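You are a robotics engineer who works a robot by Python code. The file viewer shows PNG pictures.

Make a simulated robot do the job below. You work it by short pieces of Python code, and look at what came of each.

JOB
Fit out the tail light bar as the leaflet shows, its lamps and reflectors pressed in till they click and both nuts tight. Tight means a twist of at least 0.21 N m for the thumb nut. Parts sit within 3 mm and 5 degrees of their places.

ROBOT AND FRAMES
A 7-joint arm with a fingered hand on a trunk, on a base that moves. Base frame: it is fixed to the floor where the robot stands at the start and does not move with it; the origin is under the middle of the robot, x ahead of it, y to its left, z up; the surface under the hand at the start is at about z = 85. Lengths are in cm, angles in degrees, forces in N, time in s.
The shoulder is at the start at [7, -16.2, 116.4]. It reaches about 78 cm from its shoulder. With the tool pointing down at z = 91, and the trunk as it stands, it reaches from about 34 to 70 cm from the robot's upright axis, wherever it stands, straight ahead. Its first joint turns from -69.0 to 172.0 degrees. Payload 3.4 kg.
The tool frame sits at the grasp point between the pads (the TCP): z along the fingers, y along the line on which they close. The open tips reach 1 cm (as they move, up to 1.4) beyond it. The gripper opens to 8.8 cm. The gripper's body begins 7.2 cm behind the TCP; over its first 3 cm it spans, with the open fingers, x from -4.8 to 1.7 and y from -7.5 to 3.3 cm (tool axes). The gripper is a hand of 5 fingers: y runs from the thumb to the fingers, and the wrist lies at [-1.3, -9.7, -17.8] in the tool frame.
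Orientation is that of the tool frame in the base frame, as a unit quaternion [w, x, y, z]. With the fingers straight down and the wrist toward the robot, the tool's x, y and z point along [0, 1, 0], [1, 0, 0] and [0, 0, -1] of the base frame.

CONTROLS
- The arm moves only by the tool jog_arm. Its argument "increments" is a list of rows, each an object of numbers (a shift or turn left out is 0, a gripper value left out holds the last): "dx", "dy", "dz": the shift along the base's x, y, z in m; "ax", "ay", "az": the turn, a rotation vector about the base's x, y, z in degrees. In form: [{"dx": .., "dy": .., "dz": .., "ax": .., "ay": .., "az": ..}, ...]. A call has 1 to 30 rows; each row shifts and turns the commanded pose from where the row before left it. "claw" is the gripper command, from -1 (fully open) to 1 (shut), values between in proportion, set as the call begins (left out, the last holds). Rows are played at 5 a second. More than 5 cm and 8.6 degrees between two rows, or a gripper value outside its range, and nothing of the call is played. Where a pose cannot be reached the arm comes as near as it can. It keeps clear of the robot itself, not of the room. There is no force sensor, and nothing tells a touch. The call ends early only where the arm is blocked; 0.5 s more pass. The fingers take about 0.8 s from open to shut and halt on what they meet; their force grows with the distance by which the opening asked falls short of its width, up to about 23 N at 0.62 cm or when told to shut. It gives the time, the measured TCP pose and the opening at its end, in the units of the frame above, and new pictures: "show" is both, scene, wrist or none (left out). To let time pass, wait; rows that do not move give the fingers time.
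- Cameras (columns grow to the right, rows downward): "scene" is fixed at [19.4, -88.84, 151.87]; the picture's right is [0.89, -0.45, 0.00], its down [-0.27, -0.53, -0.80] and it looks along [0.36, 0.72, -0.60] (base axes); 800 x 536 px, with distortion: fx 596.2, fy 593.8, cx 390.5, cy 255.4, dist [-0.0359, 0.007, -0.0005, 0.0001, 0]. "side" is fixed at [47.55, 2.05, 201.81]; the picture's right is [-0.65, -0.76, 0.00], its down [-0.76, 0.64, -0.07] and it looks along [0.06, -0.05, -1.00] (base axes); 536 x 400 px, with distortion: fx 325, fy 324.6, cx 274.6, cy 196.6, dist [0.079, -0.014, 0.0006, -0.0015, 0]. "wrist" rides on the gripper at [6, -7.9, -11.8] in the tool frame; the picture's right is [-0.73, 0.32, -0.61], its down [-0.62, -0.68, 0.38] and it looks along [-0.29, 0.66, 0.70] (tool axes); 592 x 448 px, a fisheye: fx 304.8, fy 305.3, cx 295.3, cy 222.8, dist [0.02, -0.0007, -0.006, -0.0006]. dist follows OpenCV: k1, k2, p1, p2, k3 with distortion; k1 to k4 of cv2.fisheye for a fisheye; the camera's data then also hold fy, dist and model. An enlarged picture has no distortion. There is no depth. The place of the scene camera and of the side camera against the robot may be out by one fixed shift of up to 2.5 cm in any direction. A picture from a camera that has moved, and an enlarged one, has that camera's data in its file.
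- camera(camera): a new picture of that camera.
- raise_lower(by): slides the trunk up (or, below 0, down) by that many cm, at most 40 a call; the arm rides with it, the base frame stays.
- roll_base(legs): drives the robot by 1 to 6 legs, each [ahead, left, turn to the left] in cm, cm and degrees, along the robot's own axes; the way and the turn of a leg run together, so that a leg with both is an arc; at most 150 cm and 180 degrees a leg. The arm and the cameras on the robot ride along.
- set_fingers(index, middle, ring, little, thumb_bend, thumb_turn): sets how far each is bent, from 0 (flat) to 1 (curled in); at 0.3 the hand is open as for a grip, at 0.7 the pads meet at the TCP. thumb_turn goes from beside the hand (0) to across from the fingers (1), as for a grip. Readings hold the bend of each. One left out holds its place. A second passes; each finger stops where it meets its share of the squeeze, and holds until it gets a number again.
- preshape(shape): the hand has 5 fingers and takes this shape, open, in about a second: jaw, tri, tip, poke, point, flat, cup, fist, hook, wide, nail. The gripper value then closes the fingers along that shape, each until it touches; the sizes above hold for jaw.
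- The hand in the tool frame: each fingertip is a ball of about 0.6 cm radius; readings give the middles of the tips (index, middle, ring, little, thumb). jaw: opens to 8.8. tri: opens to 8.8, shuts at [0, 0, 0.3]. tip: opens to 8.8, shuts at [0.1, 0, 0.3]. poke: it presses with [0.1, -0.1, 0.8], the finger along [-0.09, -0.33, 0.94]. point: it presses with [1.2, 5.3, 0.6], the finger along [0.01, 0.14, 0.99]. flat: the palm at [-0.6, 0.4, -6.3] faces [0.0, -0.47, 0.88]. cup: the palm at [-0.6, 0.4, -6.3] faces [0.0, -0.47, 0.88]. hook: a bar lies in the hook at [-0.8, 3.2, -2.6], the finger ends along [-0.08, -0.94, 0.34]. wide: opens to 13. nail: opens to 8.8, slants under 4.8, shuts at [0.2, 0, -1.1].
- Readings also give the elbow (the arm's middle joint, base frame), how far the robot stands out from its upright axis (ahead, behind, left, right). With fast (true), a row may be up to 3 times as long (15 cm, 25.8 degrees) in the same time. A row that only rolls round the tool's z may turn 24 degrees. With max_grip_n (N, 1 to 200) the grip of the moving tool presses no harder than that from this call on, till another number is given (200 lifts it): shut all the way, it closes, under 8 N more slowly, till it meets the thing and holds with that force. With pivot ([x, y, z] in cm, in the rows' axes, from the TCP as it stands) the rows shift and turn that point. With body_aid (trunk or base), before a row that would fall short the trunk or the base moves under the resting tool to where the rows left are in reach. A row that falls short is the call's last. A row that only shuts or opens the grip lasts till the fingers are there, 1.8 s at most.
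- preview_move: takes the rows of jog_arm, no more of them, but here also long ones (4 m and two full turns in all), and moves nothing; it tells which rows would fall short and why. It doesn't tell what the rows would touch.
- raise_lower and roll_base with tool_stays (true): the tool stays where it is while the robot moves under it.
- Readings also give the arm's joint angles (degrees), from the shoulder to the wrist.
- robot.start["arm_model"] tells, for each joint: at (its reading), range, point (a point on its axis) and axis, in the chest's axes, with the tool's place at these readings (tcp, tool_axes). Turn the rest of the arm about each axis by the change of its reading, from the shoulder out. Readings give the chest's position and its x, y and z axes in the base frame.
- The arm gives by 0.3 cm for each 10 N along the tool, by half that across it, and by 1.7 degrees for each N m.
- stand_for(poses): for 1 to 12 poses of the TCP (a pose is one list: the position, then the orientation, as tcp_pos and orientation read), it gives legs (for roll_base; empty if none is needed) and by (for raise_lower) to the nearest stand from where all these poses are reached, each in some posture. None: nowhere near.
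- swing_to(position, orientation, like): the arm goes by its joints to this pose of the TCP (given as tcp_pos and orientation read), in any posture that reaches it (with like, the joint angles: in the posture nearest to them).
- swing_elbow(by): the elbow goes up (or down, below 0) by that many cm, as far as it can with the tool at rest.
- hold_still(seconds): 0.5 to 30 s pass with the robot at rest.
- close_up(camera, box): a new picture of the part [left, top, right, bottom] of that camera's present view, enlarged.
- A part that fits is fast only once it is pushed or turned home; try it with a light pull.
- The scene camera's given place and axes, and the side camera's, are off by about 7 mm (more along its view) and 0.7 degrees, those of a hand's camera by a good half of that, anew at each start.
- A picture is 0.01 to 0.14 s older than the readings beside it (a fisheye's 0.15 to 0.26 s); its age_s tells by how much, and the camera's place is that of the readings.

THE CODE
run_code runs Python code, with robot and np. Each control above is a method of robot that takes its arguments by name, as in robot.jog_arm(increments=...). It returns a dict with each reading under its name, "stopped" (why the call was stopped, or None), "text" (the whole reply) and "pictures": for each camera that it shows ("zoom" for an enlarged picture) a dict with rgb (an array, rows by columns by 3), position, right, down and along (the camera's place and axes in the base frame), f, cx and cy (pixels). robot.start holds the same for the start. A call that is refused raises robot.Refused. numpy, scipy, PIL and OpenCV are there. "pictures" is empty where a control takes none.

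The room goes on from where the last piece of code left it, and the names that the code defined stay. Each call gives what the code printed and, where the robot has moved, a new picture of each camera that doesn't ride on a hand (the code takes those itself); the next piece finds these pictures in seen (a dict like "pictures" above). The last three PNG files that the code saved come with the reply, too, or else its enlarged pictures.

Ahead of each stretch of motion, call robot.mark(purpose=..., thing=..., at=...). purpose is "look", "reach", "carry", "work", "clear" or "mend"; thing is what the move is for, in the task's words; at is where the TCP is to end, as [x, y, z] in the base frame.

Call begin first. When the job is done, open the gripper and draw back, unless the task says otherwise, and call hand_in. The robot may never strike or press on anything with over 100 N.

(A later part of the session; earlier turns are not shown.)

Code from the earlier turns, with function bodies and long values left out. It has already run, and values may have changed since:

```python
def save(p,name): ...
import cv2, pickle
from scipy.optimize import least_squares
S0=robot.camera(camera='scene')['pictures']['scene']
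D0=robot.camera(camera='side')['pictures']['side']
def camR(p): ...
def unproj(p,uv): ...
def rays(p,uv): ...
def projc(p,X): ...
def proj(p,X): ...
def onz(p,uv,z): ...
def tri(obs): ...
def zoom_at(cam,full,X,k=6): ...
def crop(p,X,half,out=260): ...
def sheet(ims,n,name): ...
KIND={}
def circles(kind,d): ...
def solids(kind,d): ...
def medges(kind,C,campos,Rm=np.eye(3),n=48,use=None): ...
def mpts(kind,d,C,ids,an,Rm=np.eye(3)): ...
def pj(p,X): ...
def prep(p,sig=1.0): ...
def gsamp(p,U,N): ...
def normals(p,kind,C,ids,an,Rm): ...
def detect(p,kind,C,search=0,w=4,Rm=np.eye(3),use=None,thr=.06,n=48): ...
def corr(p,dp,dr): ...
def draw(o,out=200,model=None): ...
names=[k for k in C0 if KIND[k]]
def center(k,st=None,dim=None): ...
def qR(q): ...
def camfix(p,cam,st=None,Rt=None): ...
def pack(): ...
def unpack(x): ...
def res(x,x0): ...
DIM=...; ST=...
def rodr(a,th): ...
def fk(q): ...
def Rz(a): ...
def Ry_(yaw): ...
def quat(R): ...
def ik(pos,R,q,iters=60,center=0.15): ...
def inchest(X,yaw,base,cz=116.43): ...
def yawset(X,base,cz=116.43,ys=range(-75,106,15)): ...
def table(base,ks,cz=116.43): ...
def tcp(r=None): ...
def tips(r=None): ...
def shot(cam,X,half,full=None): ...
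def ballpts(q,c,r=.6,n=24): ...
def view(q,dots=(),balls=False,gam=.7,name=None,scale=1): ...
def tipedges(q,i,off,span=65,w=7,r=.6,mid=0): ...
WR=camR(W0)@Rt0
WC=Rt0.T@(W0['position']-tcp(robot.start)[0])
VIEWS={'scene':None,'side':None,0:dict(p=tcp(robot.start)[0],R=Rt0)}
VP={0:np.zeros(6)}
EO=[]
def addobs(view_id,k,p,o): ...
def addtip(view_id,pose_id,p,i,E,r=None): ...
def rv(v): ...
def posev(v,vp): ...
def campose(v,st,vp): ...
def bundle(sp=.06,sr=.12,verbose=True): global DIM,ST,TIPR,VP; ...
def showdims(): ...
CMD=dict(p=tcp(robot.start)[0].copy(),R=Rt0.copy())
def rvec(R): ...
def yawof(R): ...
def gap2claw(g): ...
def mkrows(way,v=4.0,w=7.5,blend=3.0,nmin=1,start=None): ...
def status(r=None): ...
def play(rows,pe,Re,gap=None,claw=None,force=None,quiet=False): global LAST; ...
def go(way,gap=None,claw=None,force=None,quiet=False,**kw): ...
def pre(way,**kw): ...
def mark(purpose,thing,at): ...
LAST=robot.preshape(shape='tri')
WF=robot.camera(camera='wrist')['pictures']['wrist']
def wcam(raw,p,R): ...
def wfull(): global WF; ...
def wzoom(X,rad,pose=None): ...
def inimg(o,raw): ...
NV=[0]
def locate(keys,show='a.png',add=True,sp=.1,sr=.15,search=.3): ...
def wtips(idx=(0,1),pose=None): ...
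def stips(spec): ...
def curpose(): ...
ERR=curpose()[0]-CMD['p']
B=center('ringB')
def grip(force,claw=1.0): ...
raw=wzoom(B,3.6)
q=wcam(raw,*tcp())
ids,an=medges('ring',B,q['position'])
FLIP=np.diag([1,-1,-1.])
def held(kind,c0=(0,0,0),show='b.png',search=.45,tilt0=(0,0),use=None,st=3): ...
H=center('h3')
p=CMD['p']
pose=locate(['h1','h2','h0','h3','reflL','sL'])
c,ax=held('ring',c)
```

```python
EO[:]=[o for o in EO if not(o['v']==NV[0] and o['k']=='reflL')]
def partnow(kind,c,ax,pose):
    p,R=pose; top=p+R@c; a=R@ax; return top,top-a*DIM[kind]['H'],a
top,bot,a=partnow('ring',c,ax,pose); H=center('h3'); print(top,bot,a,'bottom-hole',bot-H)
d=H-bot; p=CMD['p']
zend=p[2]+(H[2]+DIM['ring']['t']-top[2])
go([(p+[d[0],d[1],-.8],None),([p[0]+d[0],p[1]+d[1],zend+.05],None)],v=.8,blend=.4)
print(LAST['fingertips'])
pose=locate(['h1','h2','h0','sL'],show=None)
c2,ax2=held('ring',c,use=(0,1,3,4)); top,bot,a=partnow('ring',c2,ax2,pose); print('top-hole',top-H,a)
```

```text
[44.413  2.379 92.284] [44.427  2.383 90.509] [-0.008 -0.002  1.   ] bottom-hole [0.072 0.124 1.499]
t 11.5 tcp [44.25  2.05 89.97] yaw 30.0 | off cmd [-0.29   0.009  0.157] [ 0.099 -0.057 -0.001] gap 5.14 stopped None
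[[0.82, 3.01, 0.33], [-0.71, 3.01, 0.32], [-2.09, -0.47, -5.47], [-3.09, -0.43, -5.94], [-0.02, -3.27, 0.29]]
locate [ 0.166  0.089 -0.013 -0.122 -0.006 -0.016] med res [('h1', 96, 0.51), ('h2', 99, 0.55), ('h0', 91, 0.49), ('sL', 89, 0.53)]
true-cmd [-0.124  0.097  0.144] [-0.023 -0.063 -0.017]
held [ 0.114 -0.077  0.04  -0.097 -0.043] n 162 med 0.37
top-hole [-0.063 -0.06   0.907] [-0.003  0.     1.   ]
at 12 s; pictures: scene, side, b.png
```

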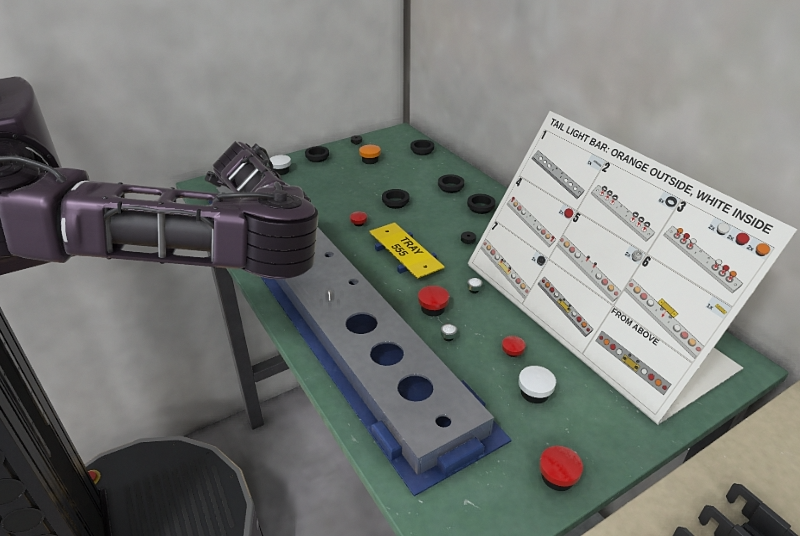

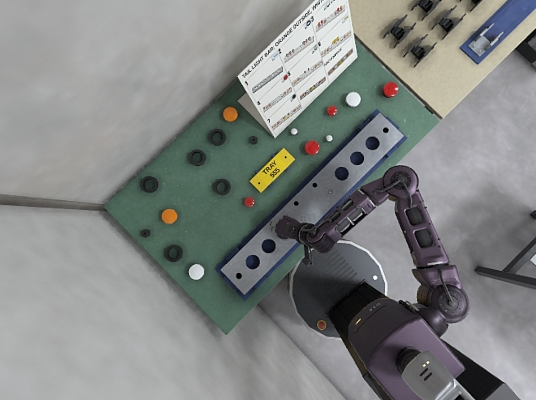

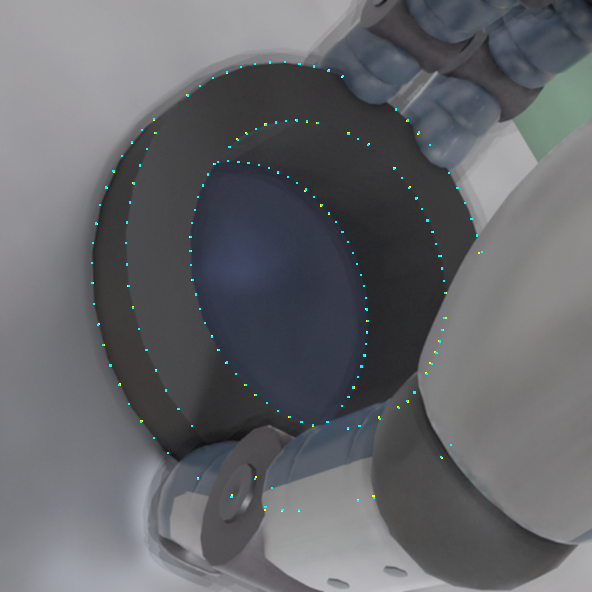

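```python
def release(thing,gap,up=6.0,force=None):
    p=CMD['p'].copy(); mark('clear',thing,p+[0,0,up])
    rows,pe,Re=mkrows([(p+[0,0,up],None)],v=3)
    return play([{},{}]+rows,pe,Re,gap=gap)
release('ring',7.4,7)
def retire(k):
    """a part has left its place: its name stays for the old pictures only"""
    GONE.add(k)
GONE=set(); retire('ringB')
bundle()
Sc=camfix(S0,'scene'); Dc=camfix(D0,'side')
def vline(obs):
    A=[];b=[]
    for p,uv in obs:
        for d in rays(p,uv): n=np.array([-d[1],d[0]]); n/=np.linalg.norm(n); A.append(n); b.append(n@p['position'][:2])
    return np.linalg.lstsq(np.array(A),np.array(b),rcond=None)[0]
print('corner',vline([(Sc,[(406,10),(407,110)]),(Dc,[(5,201),(95,207)])]))
r=robot.close_up(camera='scene',box=[130,330,330,480]); z=r['pictures']['zoom']; view(z,name='a.png'); zc=camfix(z,'scene')
print('table',onz(Sc,[(176,184),(405,123)],ST['zt']))
```

```text
t 14.0 tcp [44.27  2.32 96.81] yaw 30.0 | off cmd [-0.27   0.279 -0.003] [ 0.     0.    -0.001] gap 7.13 stopped None
rms 0.38420808336644713 tip res [ 0.061 -0.028  0.033 -0.026 -0.011 -0.012  0.02  -0.04  -0.032  0.028 -0.039  0.04  -0.002] [0.577 0.612]
zt,zb 84.99973680493198 88.97583669388189 {'scene': array([ 1.359,  1.184, -1.052,  0.443,  0.393,  0.046]), 'side': array([ 1.056,  0.897, -1.197, -0.216, -0.17 , -0.006]), 'wrist': array([-0.037, -0.065, -0.472,  0.032, -0.446, -0.152])}
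0 [-0.118 -0.08   0.009  0.021 -0.033 -0.001]
1 [ 0.028 -0.018 -0.02  -0.127 -0.045  0.018]
2 [-0.004  0.082  0.051  0.244 -0.022  0.009]
3 [ 0.093  0.014 -0.039 -0.175 -0.007 -0.031]
corner [92.776 46.827]
table [[29.951 39.338 85.   ]
 [91.148 44.444 85.   ]]
at 14 s; pictures: scene, side, a.png
```

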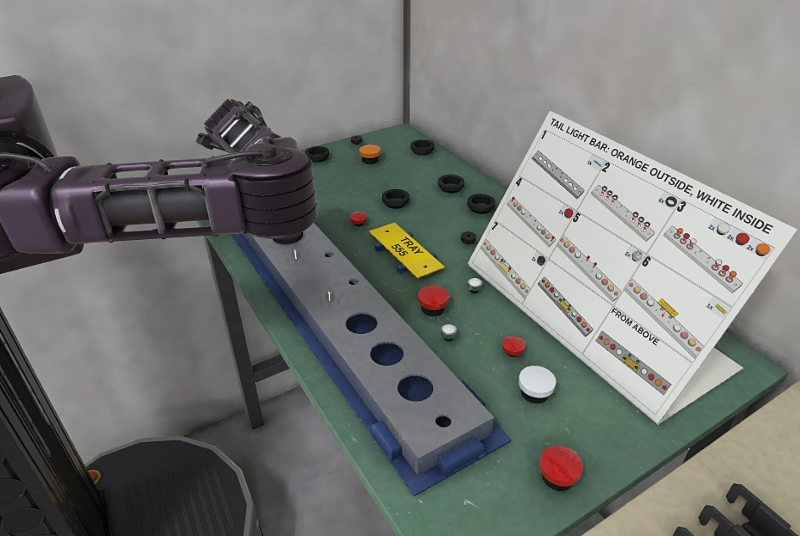

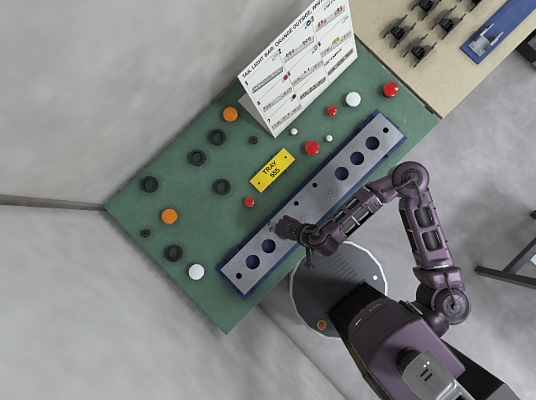

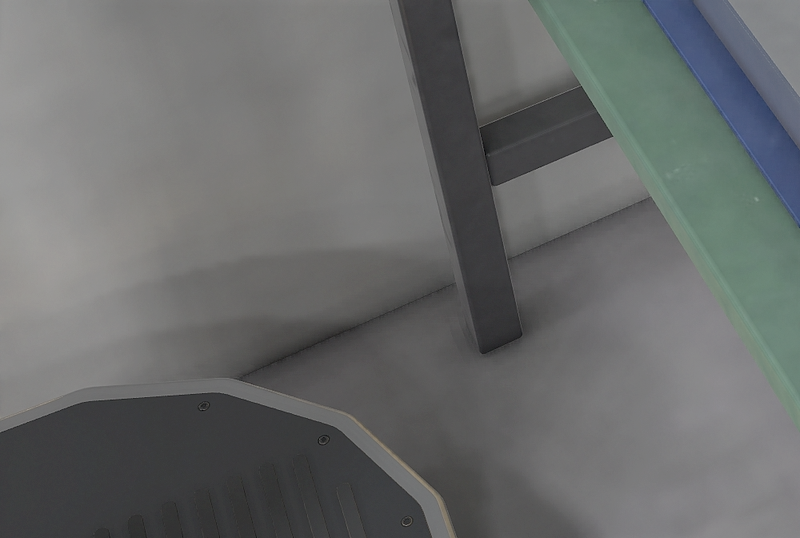

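```python
print(onz(zc,[(240,377),(650,200),(482,353),(522,336)],0))
def base(): return np.array(LAST['robot x, y, heading'],float)
def heading():
    ca=np.array(LAST['chest axes']); return np.degrees(np.arctan2(ca[0][1],ca[0][0]))
def drive(x,y,h,**kw):
    global LAST
    b=base(); b[2]=heading(); th=h-b[2]; D=Rz(-b[2])@[x-b[0],y-b[1],0]; a=np.radians(th)/2
    v=Rz(-th/2)@D*(a/np.sin(a) if abs(a)>1e-6 else 1)
    p0,R0=tcp(); e=p0-CMD['p']; eR=R0@CMD['R'].T
    LAST=robot.roll_base(legs=[[float(v[0]),float(v[1]),float(th)]],**kw)
    p,R=tcp(); CMD['p']=p-Rz(th)@e; CMD['R']=Rz(yawof(R)-yawof(R0))@CMD['R']
    print('base',base(),heading(),LAST['stopped']); status()
A=center('ringA'); mark('reach','ring',A)
drive(14,7,15); print(LAST['text'])
pre([(A+[-1,-2,8],30),(A+[0,0,4],30),(A,30),(A+[0,0,8],30)])
```

```text
[[14.147 41.95   0.   ]
 [52.465 44.505  0.   ]
 [33.497 34.805  0.   ]
 [37.143 34.954  0.   ]]
base [13.69  7.11 14.8 ] 15.177226843622956 None
t 15.8 tcp [55.77 20.69 96.74] yaw 45.2 | off cmd [-0.333  0.199 -0.003] [-0.106  0.044 -0.001] gap 7.13 stopped None
t: 15.8
tcp_pos: [55.77, 20.69, 96.74]
orientation: [0.0, 0.381, 0.925, -0.001]
finger_gap: 7.13
shape: tri
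bend: [0.36, 0.36, 0.95, 0.96, 0.38, 0.98]
fingertips: [[0.75, 4.31, 0.33], [-0.72, 4.3, 0.34], [-2.11, -0.58, -4.6], [-2.95, -0.73, -5.19], [-0.03, -4.25, 0.15]]
joint angles: [92.5, 30.9, -96.6, 123.8, 54.0, -69.5, 71.0]
elbow: [55.02, -12.44, 117.17]
trunk travel left (down, up): [-64.9, 29.1]
robot x, y, heading: [13.69, 7.11, 14.8]
stands out: [50.6, 26.1, 26.1, 35.7]
chest position: [13.8, 6.74, 116.2]
chest axes: [[0.9651, 0.2618, -0.0015], [-0.2618, 0.9651, 0.0009], [0.0017, -0.0005, 1.0]]
10 every row is in reach
fingertips at the last pose, as now bent (base frame): [[66.0, 39.3, 94.5], [66.8, 37.9, 94.5], [63.2, 34.3, 99.5], [63.5, 33.5, 100.1], [58.9, 34.3, 94.7]]
at 16 s; pictures: scene, side
```

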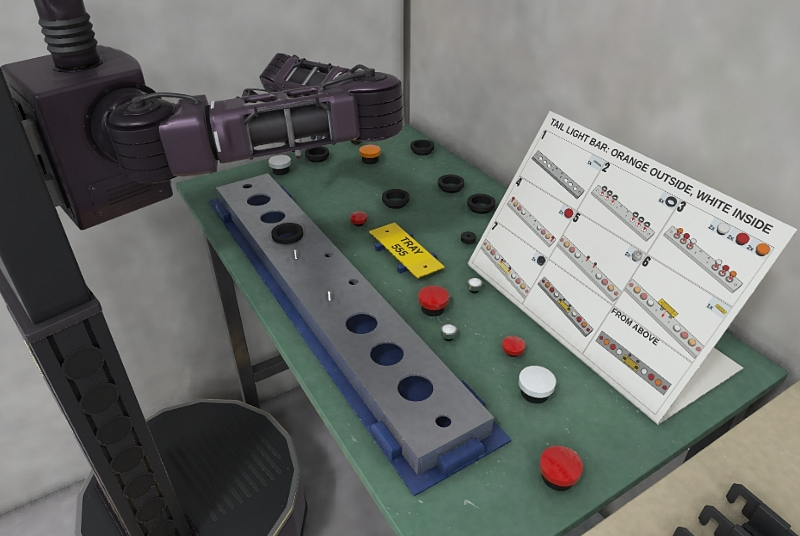

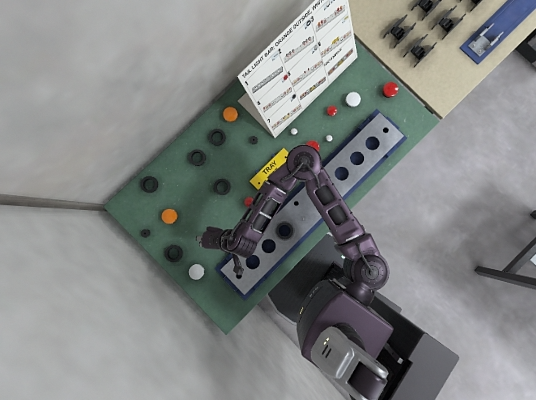

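```python
from matplotlib.path import Path as MPath
```

```text
Traceback (most recent call last):
  File "code24", line 2, in <module>
    from matplotlib.path import Path as MPath
ModuleNotFoundError: No module named 'matplotlib'
at 16 s; pictures: none, as the robot has not moved
```

```python
HM=np.zeros((448,592),np.uint8)
cv2.fillPoly(HM,[np.array([(328,178),(375,158),(412,156),(520,216),(592,195),(592,448),(456,448),(452,385),(405,340),(398,316),(330,356),(298,345),(296,305),(318,262),(345,232),(330,215)],np.int32)],1)
def handmask(heldpart=None):
    M=HM.copy(); q=wcam(WF,np.zeros(3),np.eye(3)); F=np.array(LAST['fingertips'])
    def P(X): return projc(q,(np.array(X,float).reshape(-1,3)-q['position'])@q['Rm'].T)
    for i,(to,wd) in {0:((345,190),30),1:((355,205),30),4:((315,332),40)}.items():
        u=P(F[i])[0]; cv2.line(M,tuple(int(a) for a in u),to,1,wd)
    if heldpart is not None:
        kind,c=heldpart; d=DIM[kind]; a=np.linspace(0,6.28,30)
        X=np.concatenate([np.c_[(r+.08)*np.cos(a),(r+.08)*np.sin(a),np.full(30,-z)]+c for r,z in circles(kind,d)[:3]])
        cv2.fillConvexPoly(M,cv2.convexHull(P(X).astype(np.int32)),1)
    return M
def unmasked(o,raw,M):
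    if len(o['E'])==0: return o
    u=projc(WF,np.c_[(o['E']-[raw['cx'],raw['cy']])/raw['f'],np.ones(len(o['E']))]).round().astype(int)
    m=M[np.clip(u[:,1],0,447),np.clip(u[:,0],0,591)]==0
    for a in('ids','an','E','N'): o[a]=o[a][m]
    return o
def locate(keys=None,show='a.png',add=True,sp=.12,sr=.15,search=.35,hp=None,nmax=6,guess=None):
    wfull(); p0,R0=tcp(); L=[]; M=handmask(hp); cp=wcam(WF,p0,R0)
    if keys is None: keys=sorted([k for k in names if k not in GONE and KIND[k]!='small'],key=lambda k:np.linalg.norm(center(k)-p0))
    for k in keys:
        C=center(k); d=DIM[KIND[k]]; a=np.linspace(0,6.28,16,endpoint=False); Y=(C+d['R']*np.c_[np.cos(a),np.sin(a),0*a]-cp['position'])@cp['Rm'].T
        if (Y[:,2]<.45*np.linalg.norm(Y,axis=1)).any() or np.linalg.norm(Y[0])>48: continue
        u=projc(WF,Y).round().astype(int); vis=(u[:,0]>3)&(u[:,0]<588)&(u[:,1]>3)&(u[:,1]<444); vis[vis]=M[u[vis,1],u[vis,0]]==0
        if vis.mean()<.3: continue
        raw=wzoom(C,d['R']+.4)
        if raw is not None: L.append([k,raw,None])
        if len(L)>=nmax: break
    x=np.zeros(6) if guess is None else np.array(guess,float)
    def f(x):
        r=[]
        for k,raw,o in L:
            q=wcam(raw,p0+x[:3],rv(x[3:])@R0); r.append(((pj(q,mpts(KIND[k],DIM[KIND[k]],center(k),o['ids'],o['an']))-o['E'])*o['N']).sum(1))
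        f.r=r; r=np.concatenate(r); return np.r_[r/(1+(r/f.sc)**2)**.4/2,x[:3]/sp,x[3:]/sr]
    for it in range(4):
        for l in L:
            q=wcam(l[1],p0+x[:3],rv(x[3:])@R0); C=center(l[0]); s=q['f']/(q['Rm']@(C-q['position']))[2]
            l[2]=unmasked(inimg(detect(q,KIND[l[0]],C,search=int(s*search) if it==0 else 0,w=4 if it<3 else 3,n=64),l[1]),l[1],M)
        L=[l for l in L if len(l[2]['E'])>8]; f.sc=2 if it==0 else .8
        x=least_squares(f,x).x
    f(x); med=[float(np.median(np.abs(r))) for r in f.r]; print('locate',x,[(l[0],len(r),round(m,2)) for l,r,m in zip(L,f.r,med)])
    p,R=p0+x[:3],rv(x[3:])@R0
    if add:
        NV[0]+=1; v=NV[0]; VIEWS[v]=dict(p=p0,R=R0); VP[v]=x
        for (k,raw,o),m in zip(L,med):
            if m<1.0: addobs(v,k,raw,o)
    if show:
        sheet([draw(dict(o,p=raw,k=k),200,model=pj(wcam(raw,p,R),mpts(KIND[k],DIM[KIND[k]],center(k),o['ids'],o['an']))) for k,raw,o in L],len(L),show)
    print('true-cmd',p-CMD['p'],rvec(R@CMD['R'].T))
    return p,R
def fitstatic(kind,C,pose,show=None,hp=None,search=.4,use=None,free=(1,1,.05),st=.3):
    """position (and tilt) of a resting part seen from the hand camera at a known pose"""
    raw=wzoom(C,DIM[kind]['R']+.6,pose); q=wcam(raw,*pose); M=handmask(hp); x0=np.r_[C,0,0]; x=x0.copy()
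    for it in range(4):
        s=q['f']/(q['Rm']@(x[:3]-q['position']))[2]
        o=unmasked(inimg(detect(q,kind,x[:3],search=int(s*search) if it==0 else 0,w=(5,4,3,3)[it],Rm=rv([x[3],x[4],0]),n=72,use=use),raw),raw,M)
        def f(x):
            r=((pj(q,mpts(kind,DIM[kind],x[:3],o['ids'],o['an'],rv([x[3],x[4],0])))-o['E'])*o['N']).sum(1); f.r=r
            return np.r_[r/(1+(r/(2 if it==0 else .8))**2)**.42/2,(x-x0)/np.r_[free,st,st]]
        x=least_squares(f,x).x
    f(x); print('fit',kind,x,'d',x[:3]-C,'n',len(f.r),'med',np.median(np.abs(f.r)).round(2))
    if show: view(q,[o['E'],pj(q,mpts(kind,DIM[kind],x[:3],o['ids'],o['an'],rv([x[3],x[4],0])))],name=show)
    return x[:3]
GONE.add('h3')
go([(A+[-1,-2,8],30),(A+[0,0,3.5],30)],gap=7.4)
pose=locate()
a=fitstatic('ring',A,pose,'b.png')
```

```text
t 18.2 tcp [62.68 36.36 90.14] yaw 29.8 | off cmd [-0.228  0.134 -0.139] [ 0.157  0.042 -0.158] gap 7.13 stopped None
locate [-0.139  0.172 -0.02  -0.027  0.009 -0.009] [('ringA', 140, 0.44), ('whiteL', 77, 0.26)]
true-cmd [-0.367  0.306 -0.159] [ 0.129  0.051 -0.167]
fit ring [62.903 36.222 86.79   0.088  0.02 ] d [-0.005 -0.004  0.011] n 156 med 0.27
at 18 s; pictures: scene, side, a.png, b.png
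```

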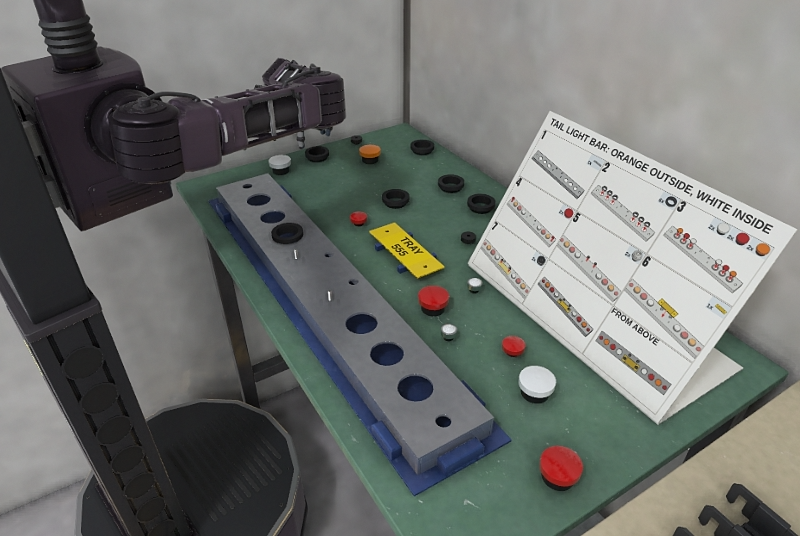

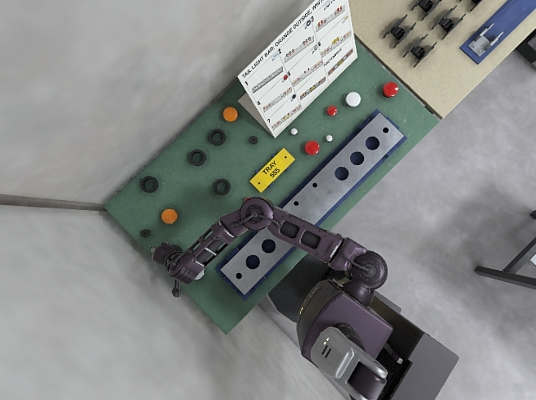

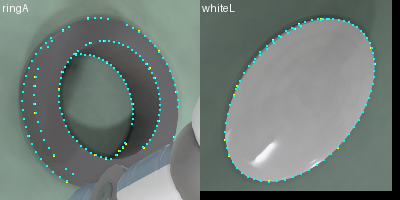

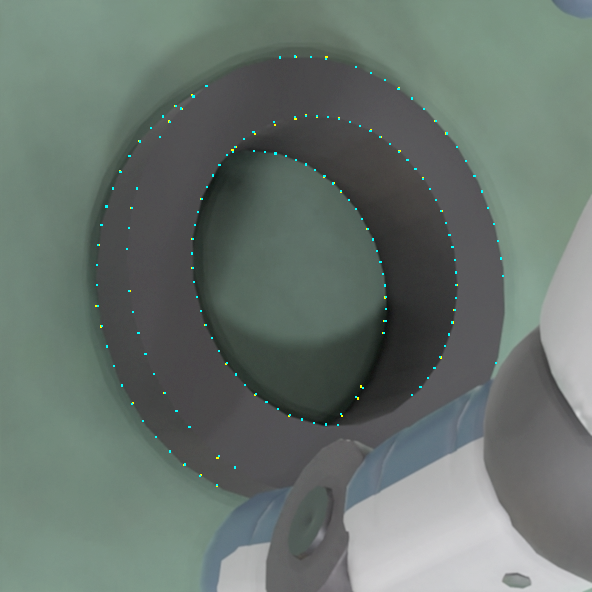

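```python
def pick(C,pose,force,dz=0.0,cin=(0.05,-0.08)):
    e=pose[0]-CMD['p']; t=np.array(C)-e+[0,0,dz]-CMD['R']@[cin[0],cin[1],0]; p=CMD['p']
    go([([t[0],t[1],(p[2]+t[2])/2],None),(t,None)],v=2.2,blend=1,quiet=True)
    return grip(force)
def ok(way,**kw):
    rows,pe,Re=mkrows(way,**kw); r=robot.preview_move(increments=rows[:30]); g=r['text'].startswith('every row is in reach')
    if not g: print(r['text'])
    return g
def safe(way,gap=None,claw=None,force=None,**kw):
    if not ok(way,**kw): raise RuntimeError('not in reach')
    return go(way,gap=gap,claw=claw,force=force,**kw)
pick(a,pose,10); retire('ringA')
c,ax=held('ring',(0.05,-.1,0),show=None)
H=center('h4'); mark('carry','ring',H+[0,0,.9]); p=CMD['p']
safe([(p+[0,-1,8],30),([58,5,96],45),(H+[1,1.5,7],40),(H+[0.2,-.2,3.2],40)])
pose=locate(hp=('ring',c)); c,ax=held('ring',c); print(LAST['joint angles'])
top,bot,a=partnow('ring',c,ax,pose); print('bottom-hole',bot-H,a)
```

```text
t 20.7 tcp [63.23 36.05 87.01] yaw 29.8 | off cmd [-0.135  0.137  0.061] [ 0.157  0.042 -0.158] gap 4.95 stopped None
[[0.72, 3.27, 0.31], [-0.78, 3.09, 0.28], [-2.12, -0.59, -4.85], [-3.03, -0.7, -5.33], [-0.08, -3.24, 0.11]]
held [ 0.221 -0.053  0.092 -0.026  0.185] n 174 med 0.46
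t 26.1 tcp [ 46.18 -25.69  92.28] yaw 40.2 | off cmd [-0.442  0.264  0.104] [-0.256 -0.007  0.202] gap 4.97 stopped None
locate [-0.031 -0.162 -0.076 -0.061 -0.025 -0.049] [('h5', 98, 0.51), ('sR', 90, 0.26), ('sL', 88, 0.25), ('reflR', 65, 0.49), ('whiteR', 119, 0.25), ('nutR', 186, 0.25)]
true-cmd [-0.473  0.102  0.028] [-0.317 -0.032  0.152]
held [ 0.215  0.027  0.115  0.103 -1.683] n 170 med 0.46
[95.3, 130.8, -105.5, 128.1, 100.1, -51.0, -34.9]
bottom-hole [-0.358  0.031  1.334] [-0.018  0.029  0.999]
at 26 s; pictures: scene, side, a.png, b.png
```

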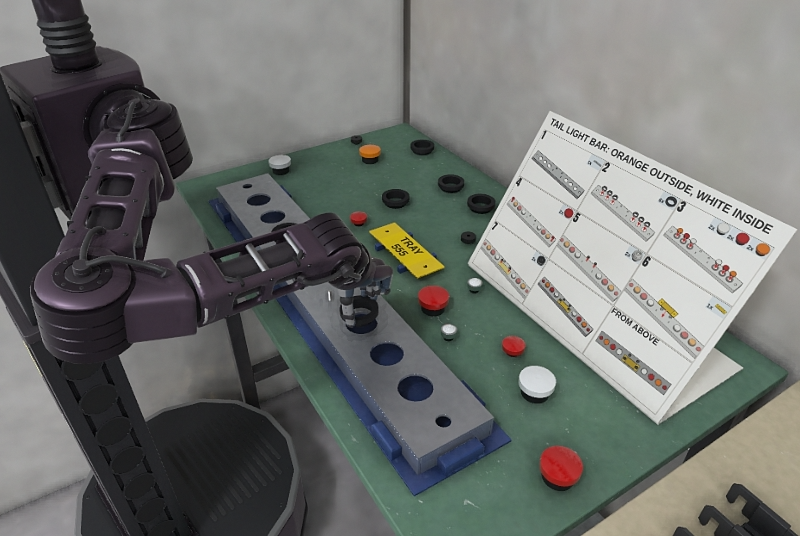

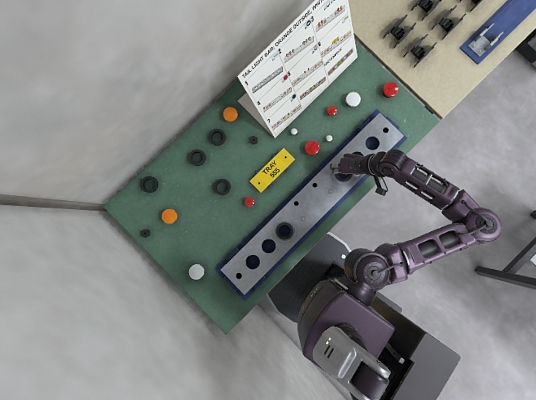

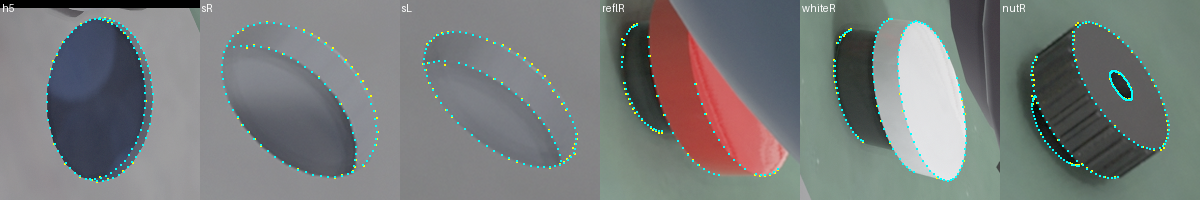

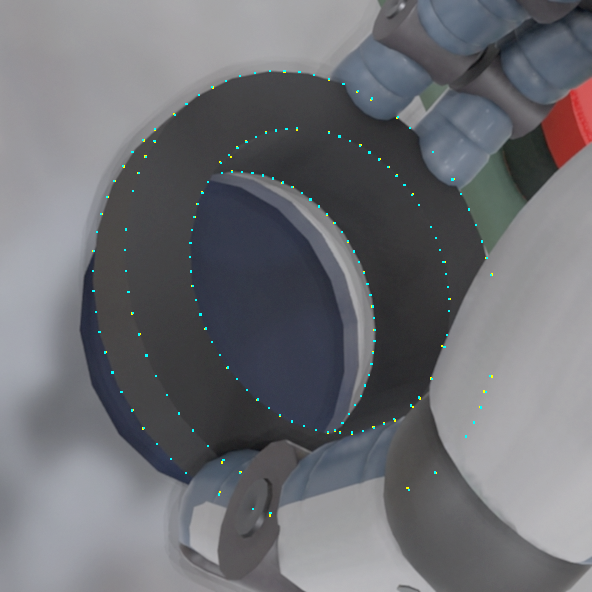

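```python
def align(kind,H,c,ax,pose,clear=.45,lim=.15,**kw):
    """bring the part's bottom over H; stop once more just above only if the error is large"""
    top,bot,a=partnow(kind,c,ax,pose); d=H-bot
    if np.hypot(*d[:2])>lim:
        p=CMD['p']; go([(p+[d[0],d[1],d[2]+clear],None)],v=.8,quiet=True)
        pose=locate(hp=(kind,c),show=None,**kw); c,ax=held(kind,c,show=None)
        top,bot,a=partnow(kind,c,ax,pose); print('bottom-hole',bot-H,a)
    return c,ax,pose
def lower(kind,H,c,ax,pose,ztop,v=.8):
    top,bot,a=partnow(kind,c,ax,pose); d=H-bot; p=CMD['p']; zend=p[2]+ztop-top[2]
    go([(p+[d[0],d[1],min(d[2]*.55,0)],None),([p[0]+d[0],p[1]+d[1],zend],None)],v=v,blend=.3)
def check(kind,H,c,show='b.png',use=None,**kw):
    pose=locate(hp=(kind,c),show=None,**kw); c,ax=held(kind,c,use=use,show=show); top,bot,a=partnow(kind,c,ax,pose); print('top-hole',top-H,a); return c,ax,pose,top
c,ax,pose=align('ring',H,c,ax,pose)
lower('ring',H,c,ax,pose,H[2]+.93); GONE.add('h4')
c,ax,pose,top=check('ring',H,c,use=(0,1,3,4))
view(shot('scene',H,5),name='c.png')
```

```text
locate [-0.03  -0.153 -0.101 -0.05   0.007 -0.055] [('h5', 98, 0.71), ('sR', 90, 0.51), ('sL', 89, 0.24), ('whiteR', 97, 0.26), ('nutR', 191, 0.27), ('reflL', 125, 0.28)]
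true-cmd [-0.18   0.122  0.007] [-0.306 -0.     0.147]
held [ 0.218  0.028  0.114  0.163 -1.579] n 166 med 0.49
bottom-hole [0.287 0.025 0.429] [-0.016  0.028  0.999]
t 28.4 tcp [ 46.35 -25.9   90.13] yaw 40.2 | off cmd [-0.342  0.11   0.115] [-0.256 -0.007  0.202] gap 4.97 stopped None
locate [ 0.104  0.05   0.142 -0.035 -0.021 -0.059] [('h5', 98, 0.5), ('sR', 86, 0.26), ('sL', 88, 0.24), ('nutR', 189, 0.26), ('reflL', 120, 0.48)]
true-cmd [-0.239  0.16   0.257] [-0.291 -0.028  0.142]
held [ 0.204  0.035  0.125  0.196 -1.443] n 169 med 0.49
top-hole [-0.072  0.082  1.17 ] [-0.014  0.027  1.   ]
at 28 s; pictures: scene, side, b.png, c.png
```

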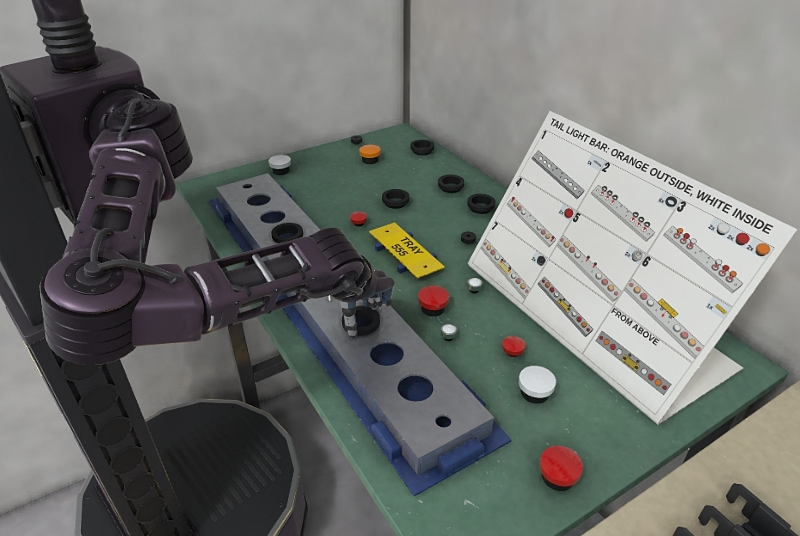

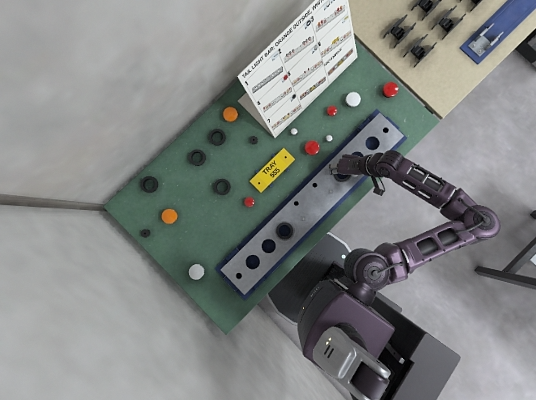

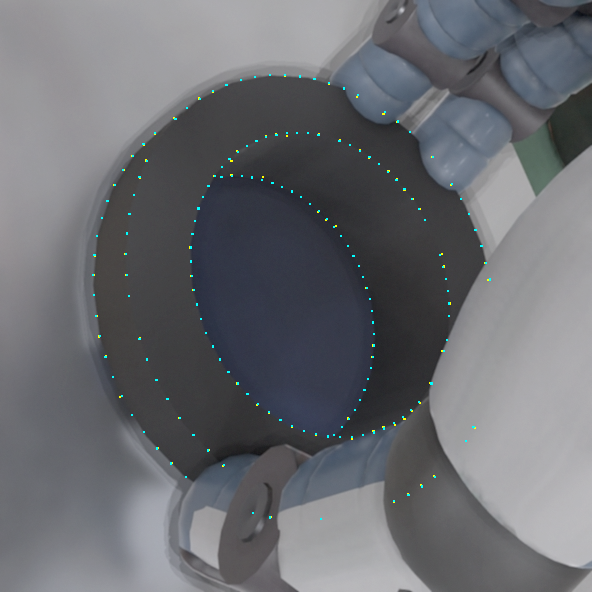

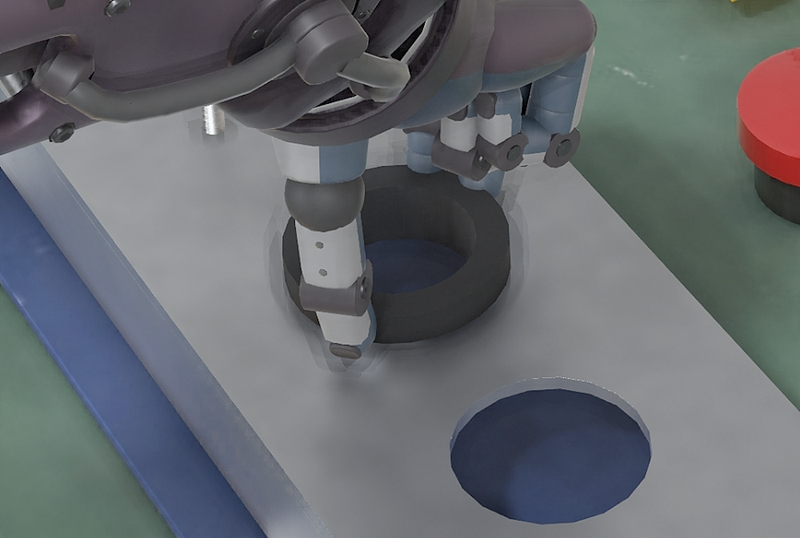

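```python
go([(CMD['p']+[0.03,-.03,-.25],None)])
def leave(thing,gap,up,way,nxt,at,**kw):
    """open, rise, and flow on to the next hover"""
    p=CMD['p'].copy(); full=[(p+[0,0,up],None)]+way
    if not ok(full,**kw): raise RuntimeError('not in reach')
    mark('clear',thing,p+[0,0,up]); play([{}],CMD['p'],CMD['R'],gap=gap,quiet=True)
    mark('reach',nxt,at); return go(full,**kw)
F=center('ringF'); print(F)
leave('ring',7.4,7,[([66,-10,97],25),(F+[-2,-.5,8],15),(F+[.3,-.15,3.5],15)],'ring',F)
pose=locate(); a=fitstatic('ring',F,pose); print(LAST['joint angles'],LAST['elbow'])
def scenefit(kind,C,show=None,cam='scene',use=None,free=(1,1,.3),st=2,search=.3):
    q=shot(cam,C,DIM[kind]['R']+1.5); x0=np.r_[C,0,0]; x=x0.copy()
    for it in range(4):
        s=q['f']/np.linalg.norm(C-q['position'])
        o=inimg(detect(q,kind,x[:3],search=int(s*search) if it==0 else 0,w=(4,4,3,3)[it],Rm=rv([x[3],x[4],0]),n=72,use=use),q)
        def f(x):
            r=((pj(q,mpts(kind,DIM[kind],x[:3],o['ids'],o['an'],rv([x[3],x[4],0])))-o['E'])*o['N']).sum(1); f.r=r
            return np.r_[r/(1+(r/.8)**2)**.42/2,(x-x0)/np.r_[free,st,st]]
        x=least_squares(f,x).x
    f(x); print(cam,kind,x,'d',x[:3]-C,'med',np.median(np.abs(f.r)).round(2))
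    if show: view(q,[o['E'],pj(q,mpts(kind,DIM[kind],x[:3],o['ids'],o['an'],rv([x[3],x[4],0])))],name=show)
    return x
x=scenefit('ring',center('h4')+[0,0,.9],'b.png',use=(0,1,3),free=(.1,.1,.3))
```

```text
t 28.8 tcp [ 46.58 -25.8   89.94] yaw 40.2 | off cmd [-0.142  0.24   0.175] [-0.256 -0.007  0.202] gap 4.97 stopped None
[84.841 -1.154 86.779]
t 34.6 tcp [84.83 -1.03 90.44] yaw 15.0 | off cmd [-0.311  0.274  0.161] [-0.182  0.14  -0.046] gap 7.55 stopped None
locate [ 0.23   0.147 -0.143 -0.111 -0.024  0.039] [('ringF', 149, 0.49), ('orangeR', 72, 0.28), ('ringE', 181, 0.29)]
true-cmd [-0.08   0.421  0.018] [-0.293  0.116 -0.008]
fit ring [84.835 -1.159 86.778  0.031  0.015] d [-0.006 -0.005 -0.001] n 167 med 0.26
[82.3, 40.7, -93.2, 62.2, 70.4, -46.8, 30.4] [53.43, -17.76, 112.83]
scene ring [ 46.443 -25.751  89.921   0.024  -0.023] d [0.021 0.003 0.045] med 0.23
at 35 s; pictures: scene, side, a.png, b.png
```

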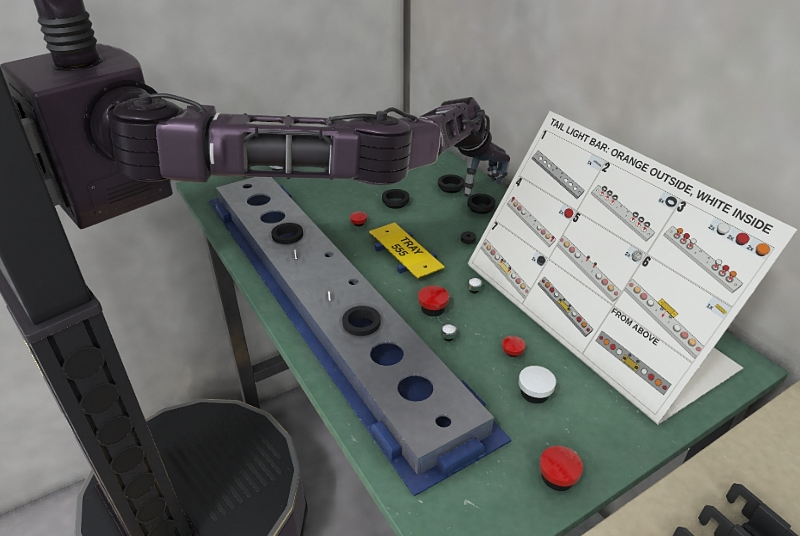

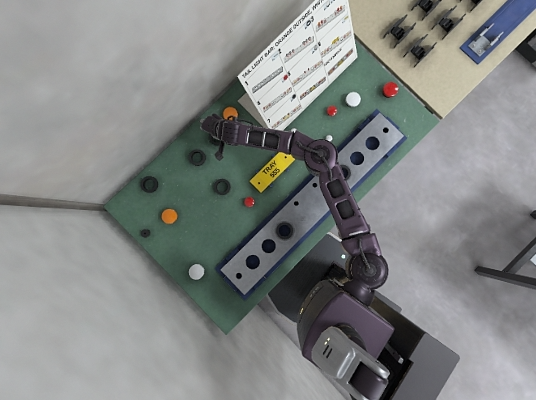

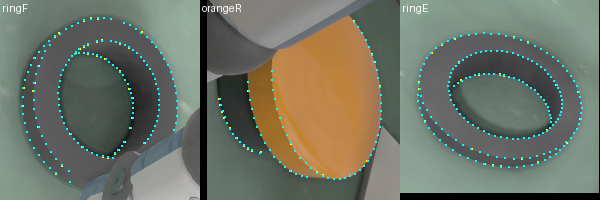

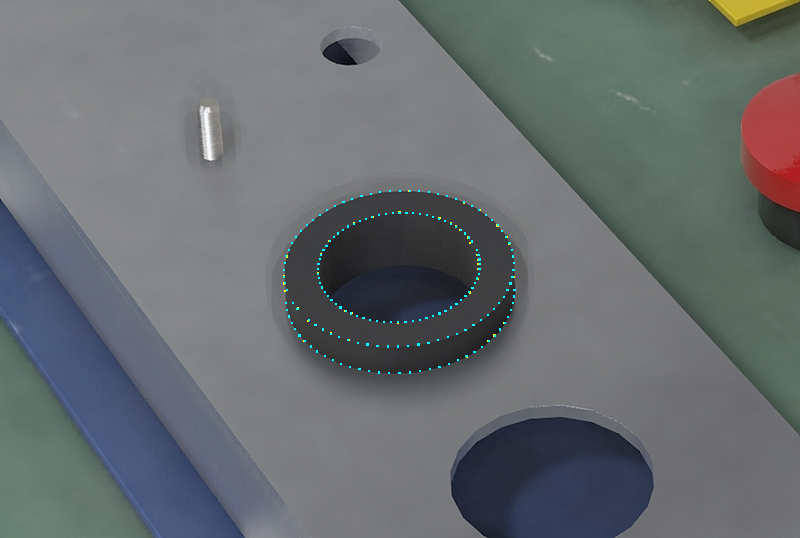

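```python
pick(a,pose,10); retire('ringF')
c,ax=held('ring',(0.1,-.1,0),show=None)
H=center('h5'); mark('carry','ring',H+[0,0,.9]); p=CMD['p']
E0=np.array([-.25,.18,.1])
safe([(p+[-1,0,8],15),([62,-12,96],25),(H+[1.5,2,7],35),(H-E0-Ry_(35)@[c[0],c[1],0]+[0,0,2.7],35)])
pose=locate(hp=('ring',c)); c,ax=held('ring',c); print(LAST['joint angles'])
top,bot,a=partnow('ring',c,ax,pose); print('bottom-hole',bot-H,a)
```

```text
t 37.2 tcp [84.67 -1.61 86.97] yaw 15.0 | off cmd [-0.335 -0.002  0.21 ] [-0.182  0.14  -0.046] gap 5.45 stopped None
[[0.76, 3.21, 0.32], [-0.7, 3.15, 0.28], [-2.07, -0.59, -4.69], [-3.04, -0.67, -5.33], [0.11, -3.38, 0.27]]
held [ 0.235 -0.165  0.068 -0.367  0.249] n 161 med 0.48
t 41.2 tcp [ 46.97 -33.43  91.86] yaw 34.8 | off cmd [-0.539  0.088  0.284] [ 0.155  0.049 -0.181] gap 5.25 stopped None
locate [ 0.113  0.033  0.005  0.018 -0.155  0.093] [('h6', 97, 0.44), ('redM', 114, 0.26), ('sR', 89, 0.25)]
true-cmd [-0.426  0.121  0.289] [ 0.172 -0.106 -0.088]
held [ 0.165 -0.096  0.146 -0.216  0.827] n 168 med 0.47
[96.0, 130.5, -104.1, 112.3, 109.1, -54.6, -47.1]
bottom-hole [-0.085 -0.046  0.965] [ 0.003 -0.017  1.   ]
at 41 s; pictures: scene, side, a.png, b.png
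```

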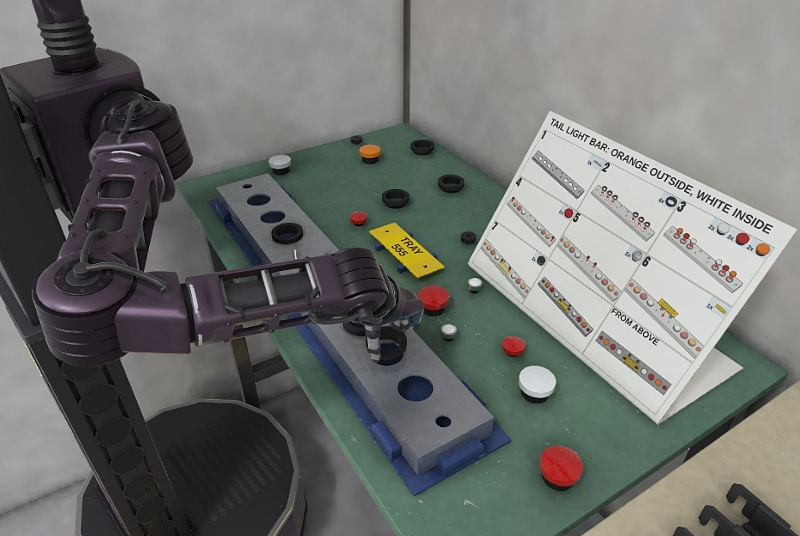

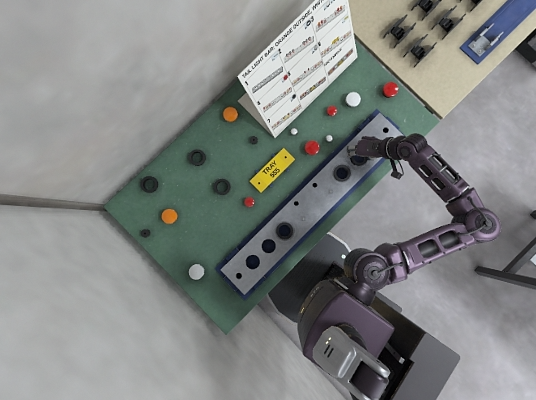

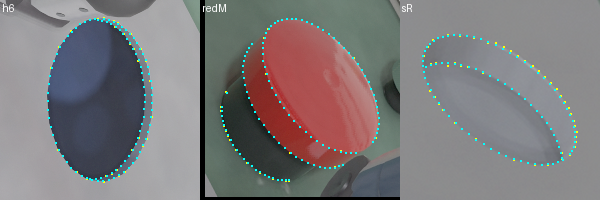

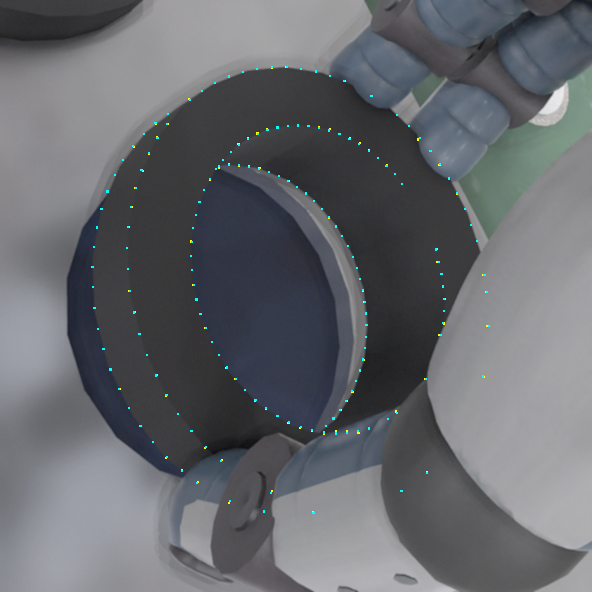

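```python
lower('ring',H-[.1,0,0],c,ax,pose,H[2]+.88); GONE.add('h5')
c,ax,pose,top=check('ring',H,c,use=(0,1,3,4))
```

```text
t 42.5 tcp [ 47.04 -33.4   89.98] yaw 34.8 | off cmd [-0.454  0.072  0.268] [-0.256  0.004 -0.181] gap 5.23 stopped None
locate [ 0.041 -0.002  0.079 -0.001  0.09   0.066] [('h6', 92, 0.51), ('redM', 117, 0.48), ('sR', 88, 0.25)]
true-cmd [-0.413  0.07   0.347] [-0.258  0.095 -0.115]
held [ 0.167 -0.12   0.098 -0.061  0.949] n 158 med 0.38
top-hole [-0.102 -0.094  0.985] [ 0.01 -0.01  1.  ]
at 43 s; pictures: scene, side, b.png
```

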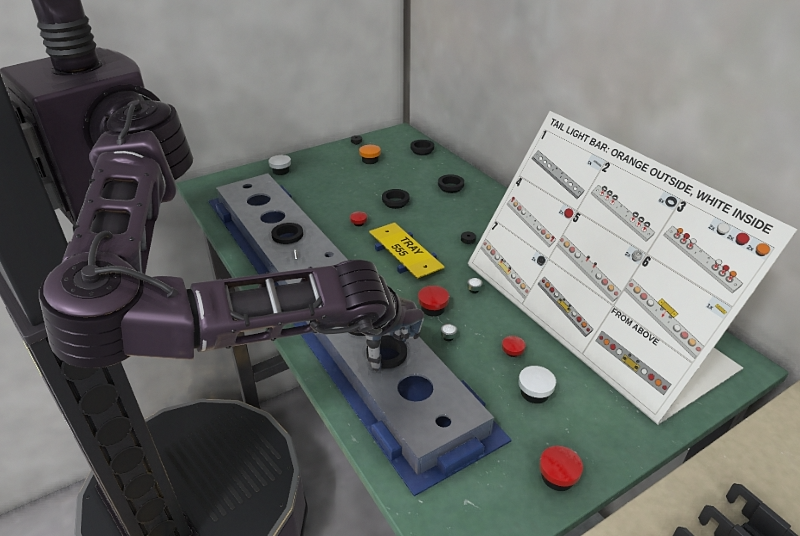

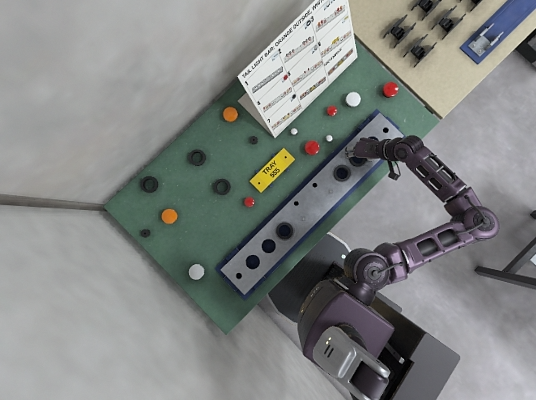

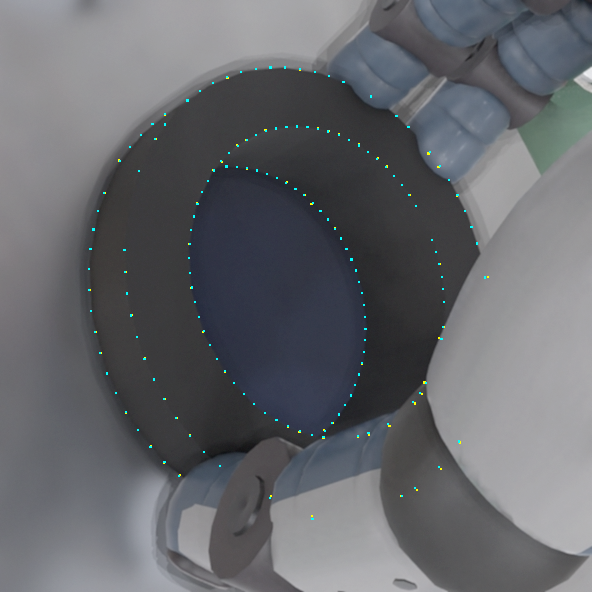

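```python
E=center('ringE')
leave('ring',7.4,7,[([62,-12,97],25),(E+[-2,-1,8],18),(E+[.15,-.35,3.4],18)],'ring',E)
pose=locate(); a=fitstatic('ring',E,pose)
x=scenefit('ring',center('h5')+[0,0,.9],use=(0,1,3),free=(.1,.1,.3))
assert np.linalg.norm(a-E)<.3
pick(a,pose,10); retire('ringE')
c,ax=held('ring',(0.15,-.1,0.05),show=None)
H=center('h6'); mark('carry','ring',H+[0,0,.9]); p=CMD['p']
E0=np.array([-.42,.1,.25])
safe([(p+[-1,-.5,8],18),([60,-14,96],20),(H+[1.5,2,7],20),(H-E0-Ry_(20)@[c[0],c[1],0]+[0,0,2.8],20)])
pose=locate(hp=('ring',c)); c,ax=held('ring',c); print(LAST['joint angles'])
top,bot,a=partnow('ring',c,ax,pose); print('bottom-hole',bot-H,a)
```

```text
t 49.5 tcp [83.71  8.69 90.34] yaw 18.0 | off cmd [-0.169  0.103  0.161] [ 0.093 -0.067 -0.021] gap 7.21 stopped None
locate [ 0.039  0.122 -0.252 -0.115  0.004  0.037] [('ringE', 160, 0.49), ('orangeR', 123, 0.26), ('ringD', 199, 0.26)]
true-cmd [-0.129  0.225 -0.091] [-0.022 -0.063  0.016]
fit ring [83.727  8.939 86.783  0.044  0.023] d [-0.002  0.002  0.004] n 180 med 0.26
scene ring [ 46.967 -33.274  89.819   0.216  -0.122] d [-0.022 -0.034 -0.057] med 0.25
t 52.1 tcp [83.67  8.78 87.08] yaw 18.0 | off cmd [-0.278  0.089  0.206] [ 0.093 -0.067 -0.021] gap 5.2 stopped None
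[[0.69, 3.27, 0.28], [-0.7, 3.2, 0.33], [-2.05, -0.62, -4.87], [-2.99, -0.8, -5.27], [-0.01, -3.21, 0.37]]
held [ 0.112 -0.07   0.194  0.108  0.195] n 166 med 0.48
t 57.1 tcp [ 47.65 -40.7   91.68] yaw 19.5 | off cmd [-0.434  0.193  0.154] [ 0.     0.    -0.463] gap 5.03 stopped None
locate [-0.069 -0.106  0.012 -0.018  0.012  0.098] [('h7', 65, 0.5), ('reflR', 43, 0.26), ('redR', 94, 0.49), ('redM', 119, 0.26), ('sR', 89, 0.28)]
true-cmd [-0.503  0.087  0.167] [-0.018  0.012 -0.365]
held [0.015 0.059 0.2   0.076 0.986] n 157 med 0.45
[97.0, 129.7, -104.7, 100.1, 108.4, -52.0, -43.1]
bottom-hole [ 0.059 -0.032  0.737] [ 0.007 -0.015  1.   ]
at 57 s; pictures: scene, side, a.png, b.png
```

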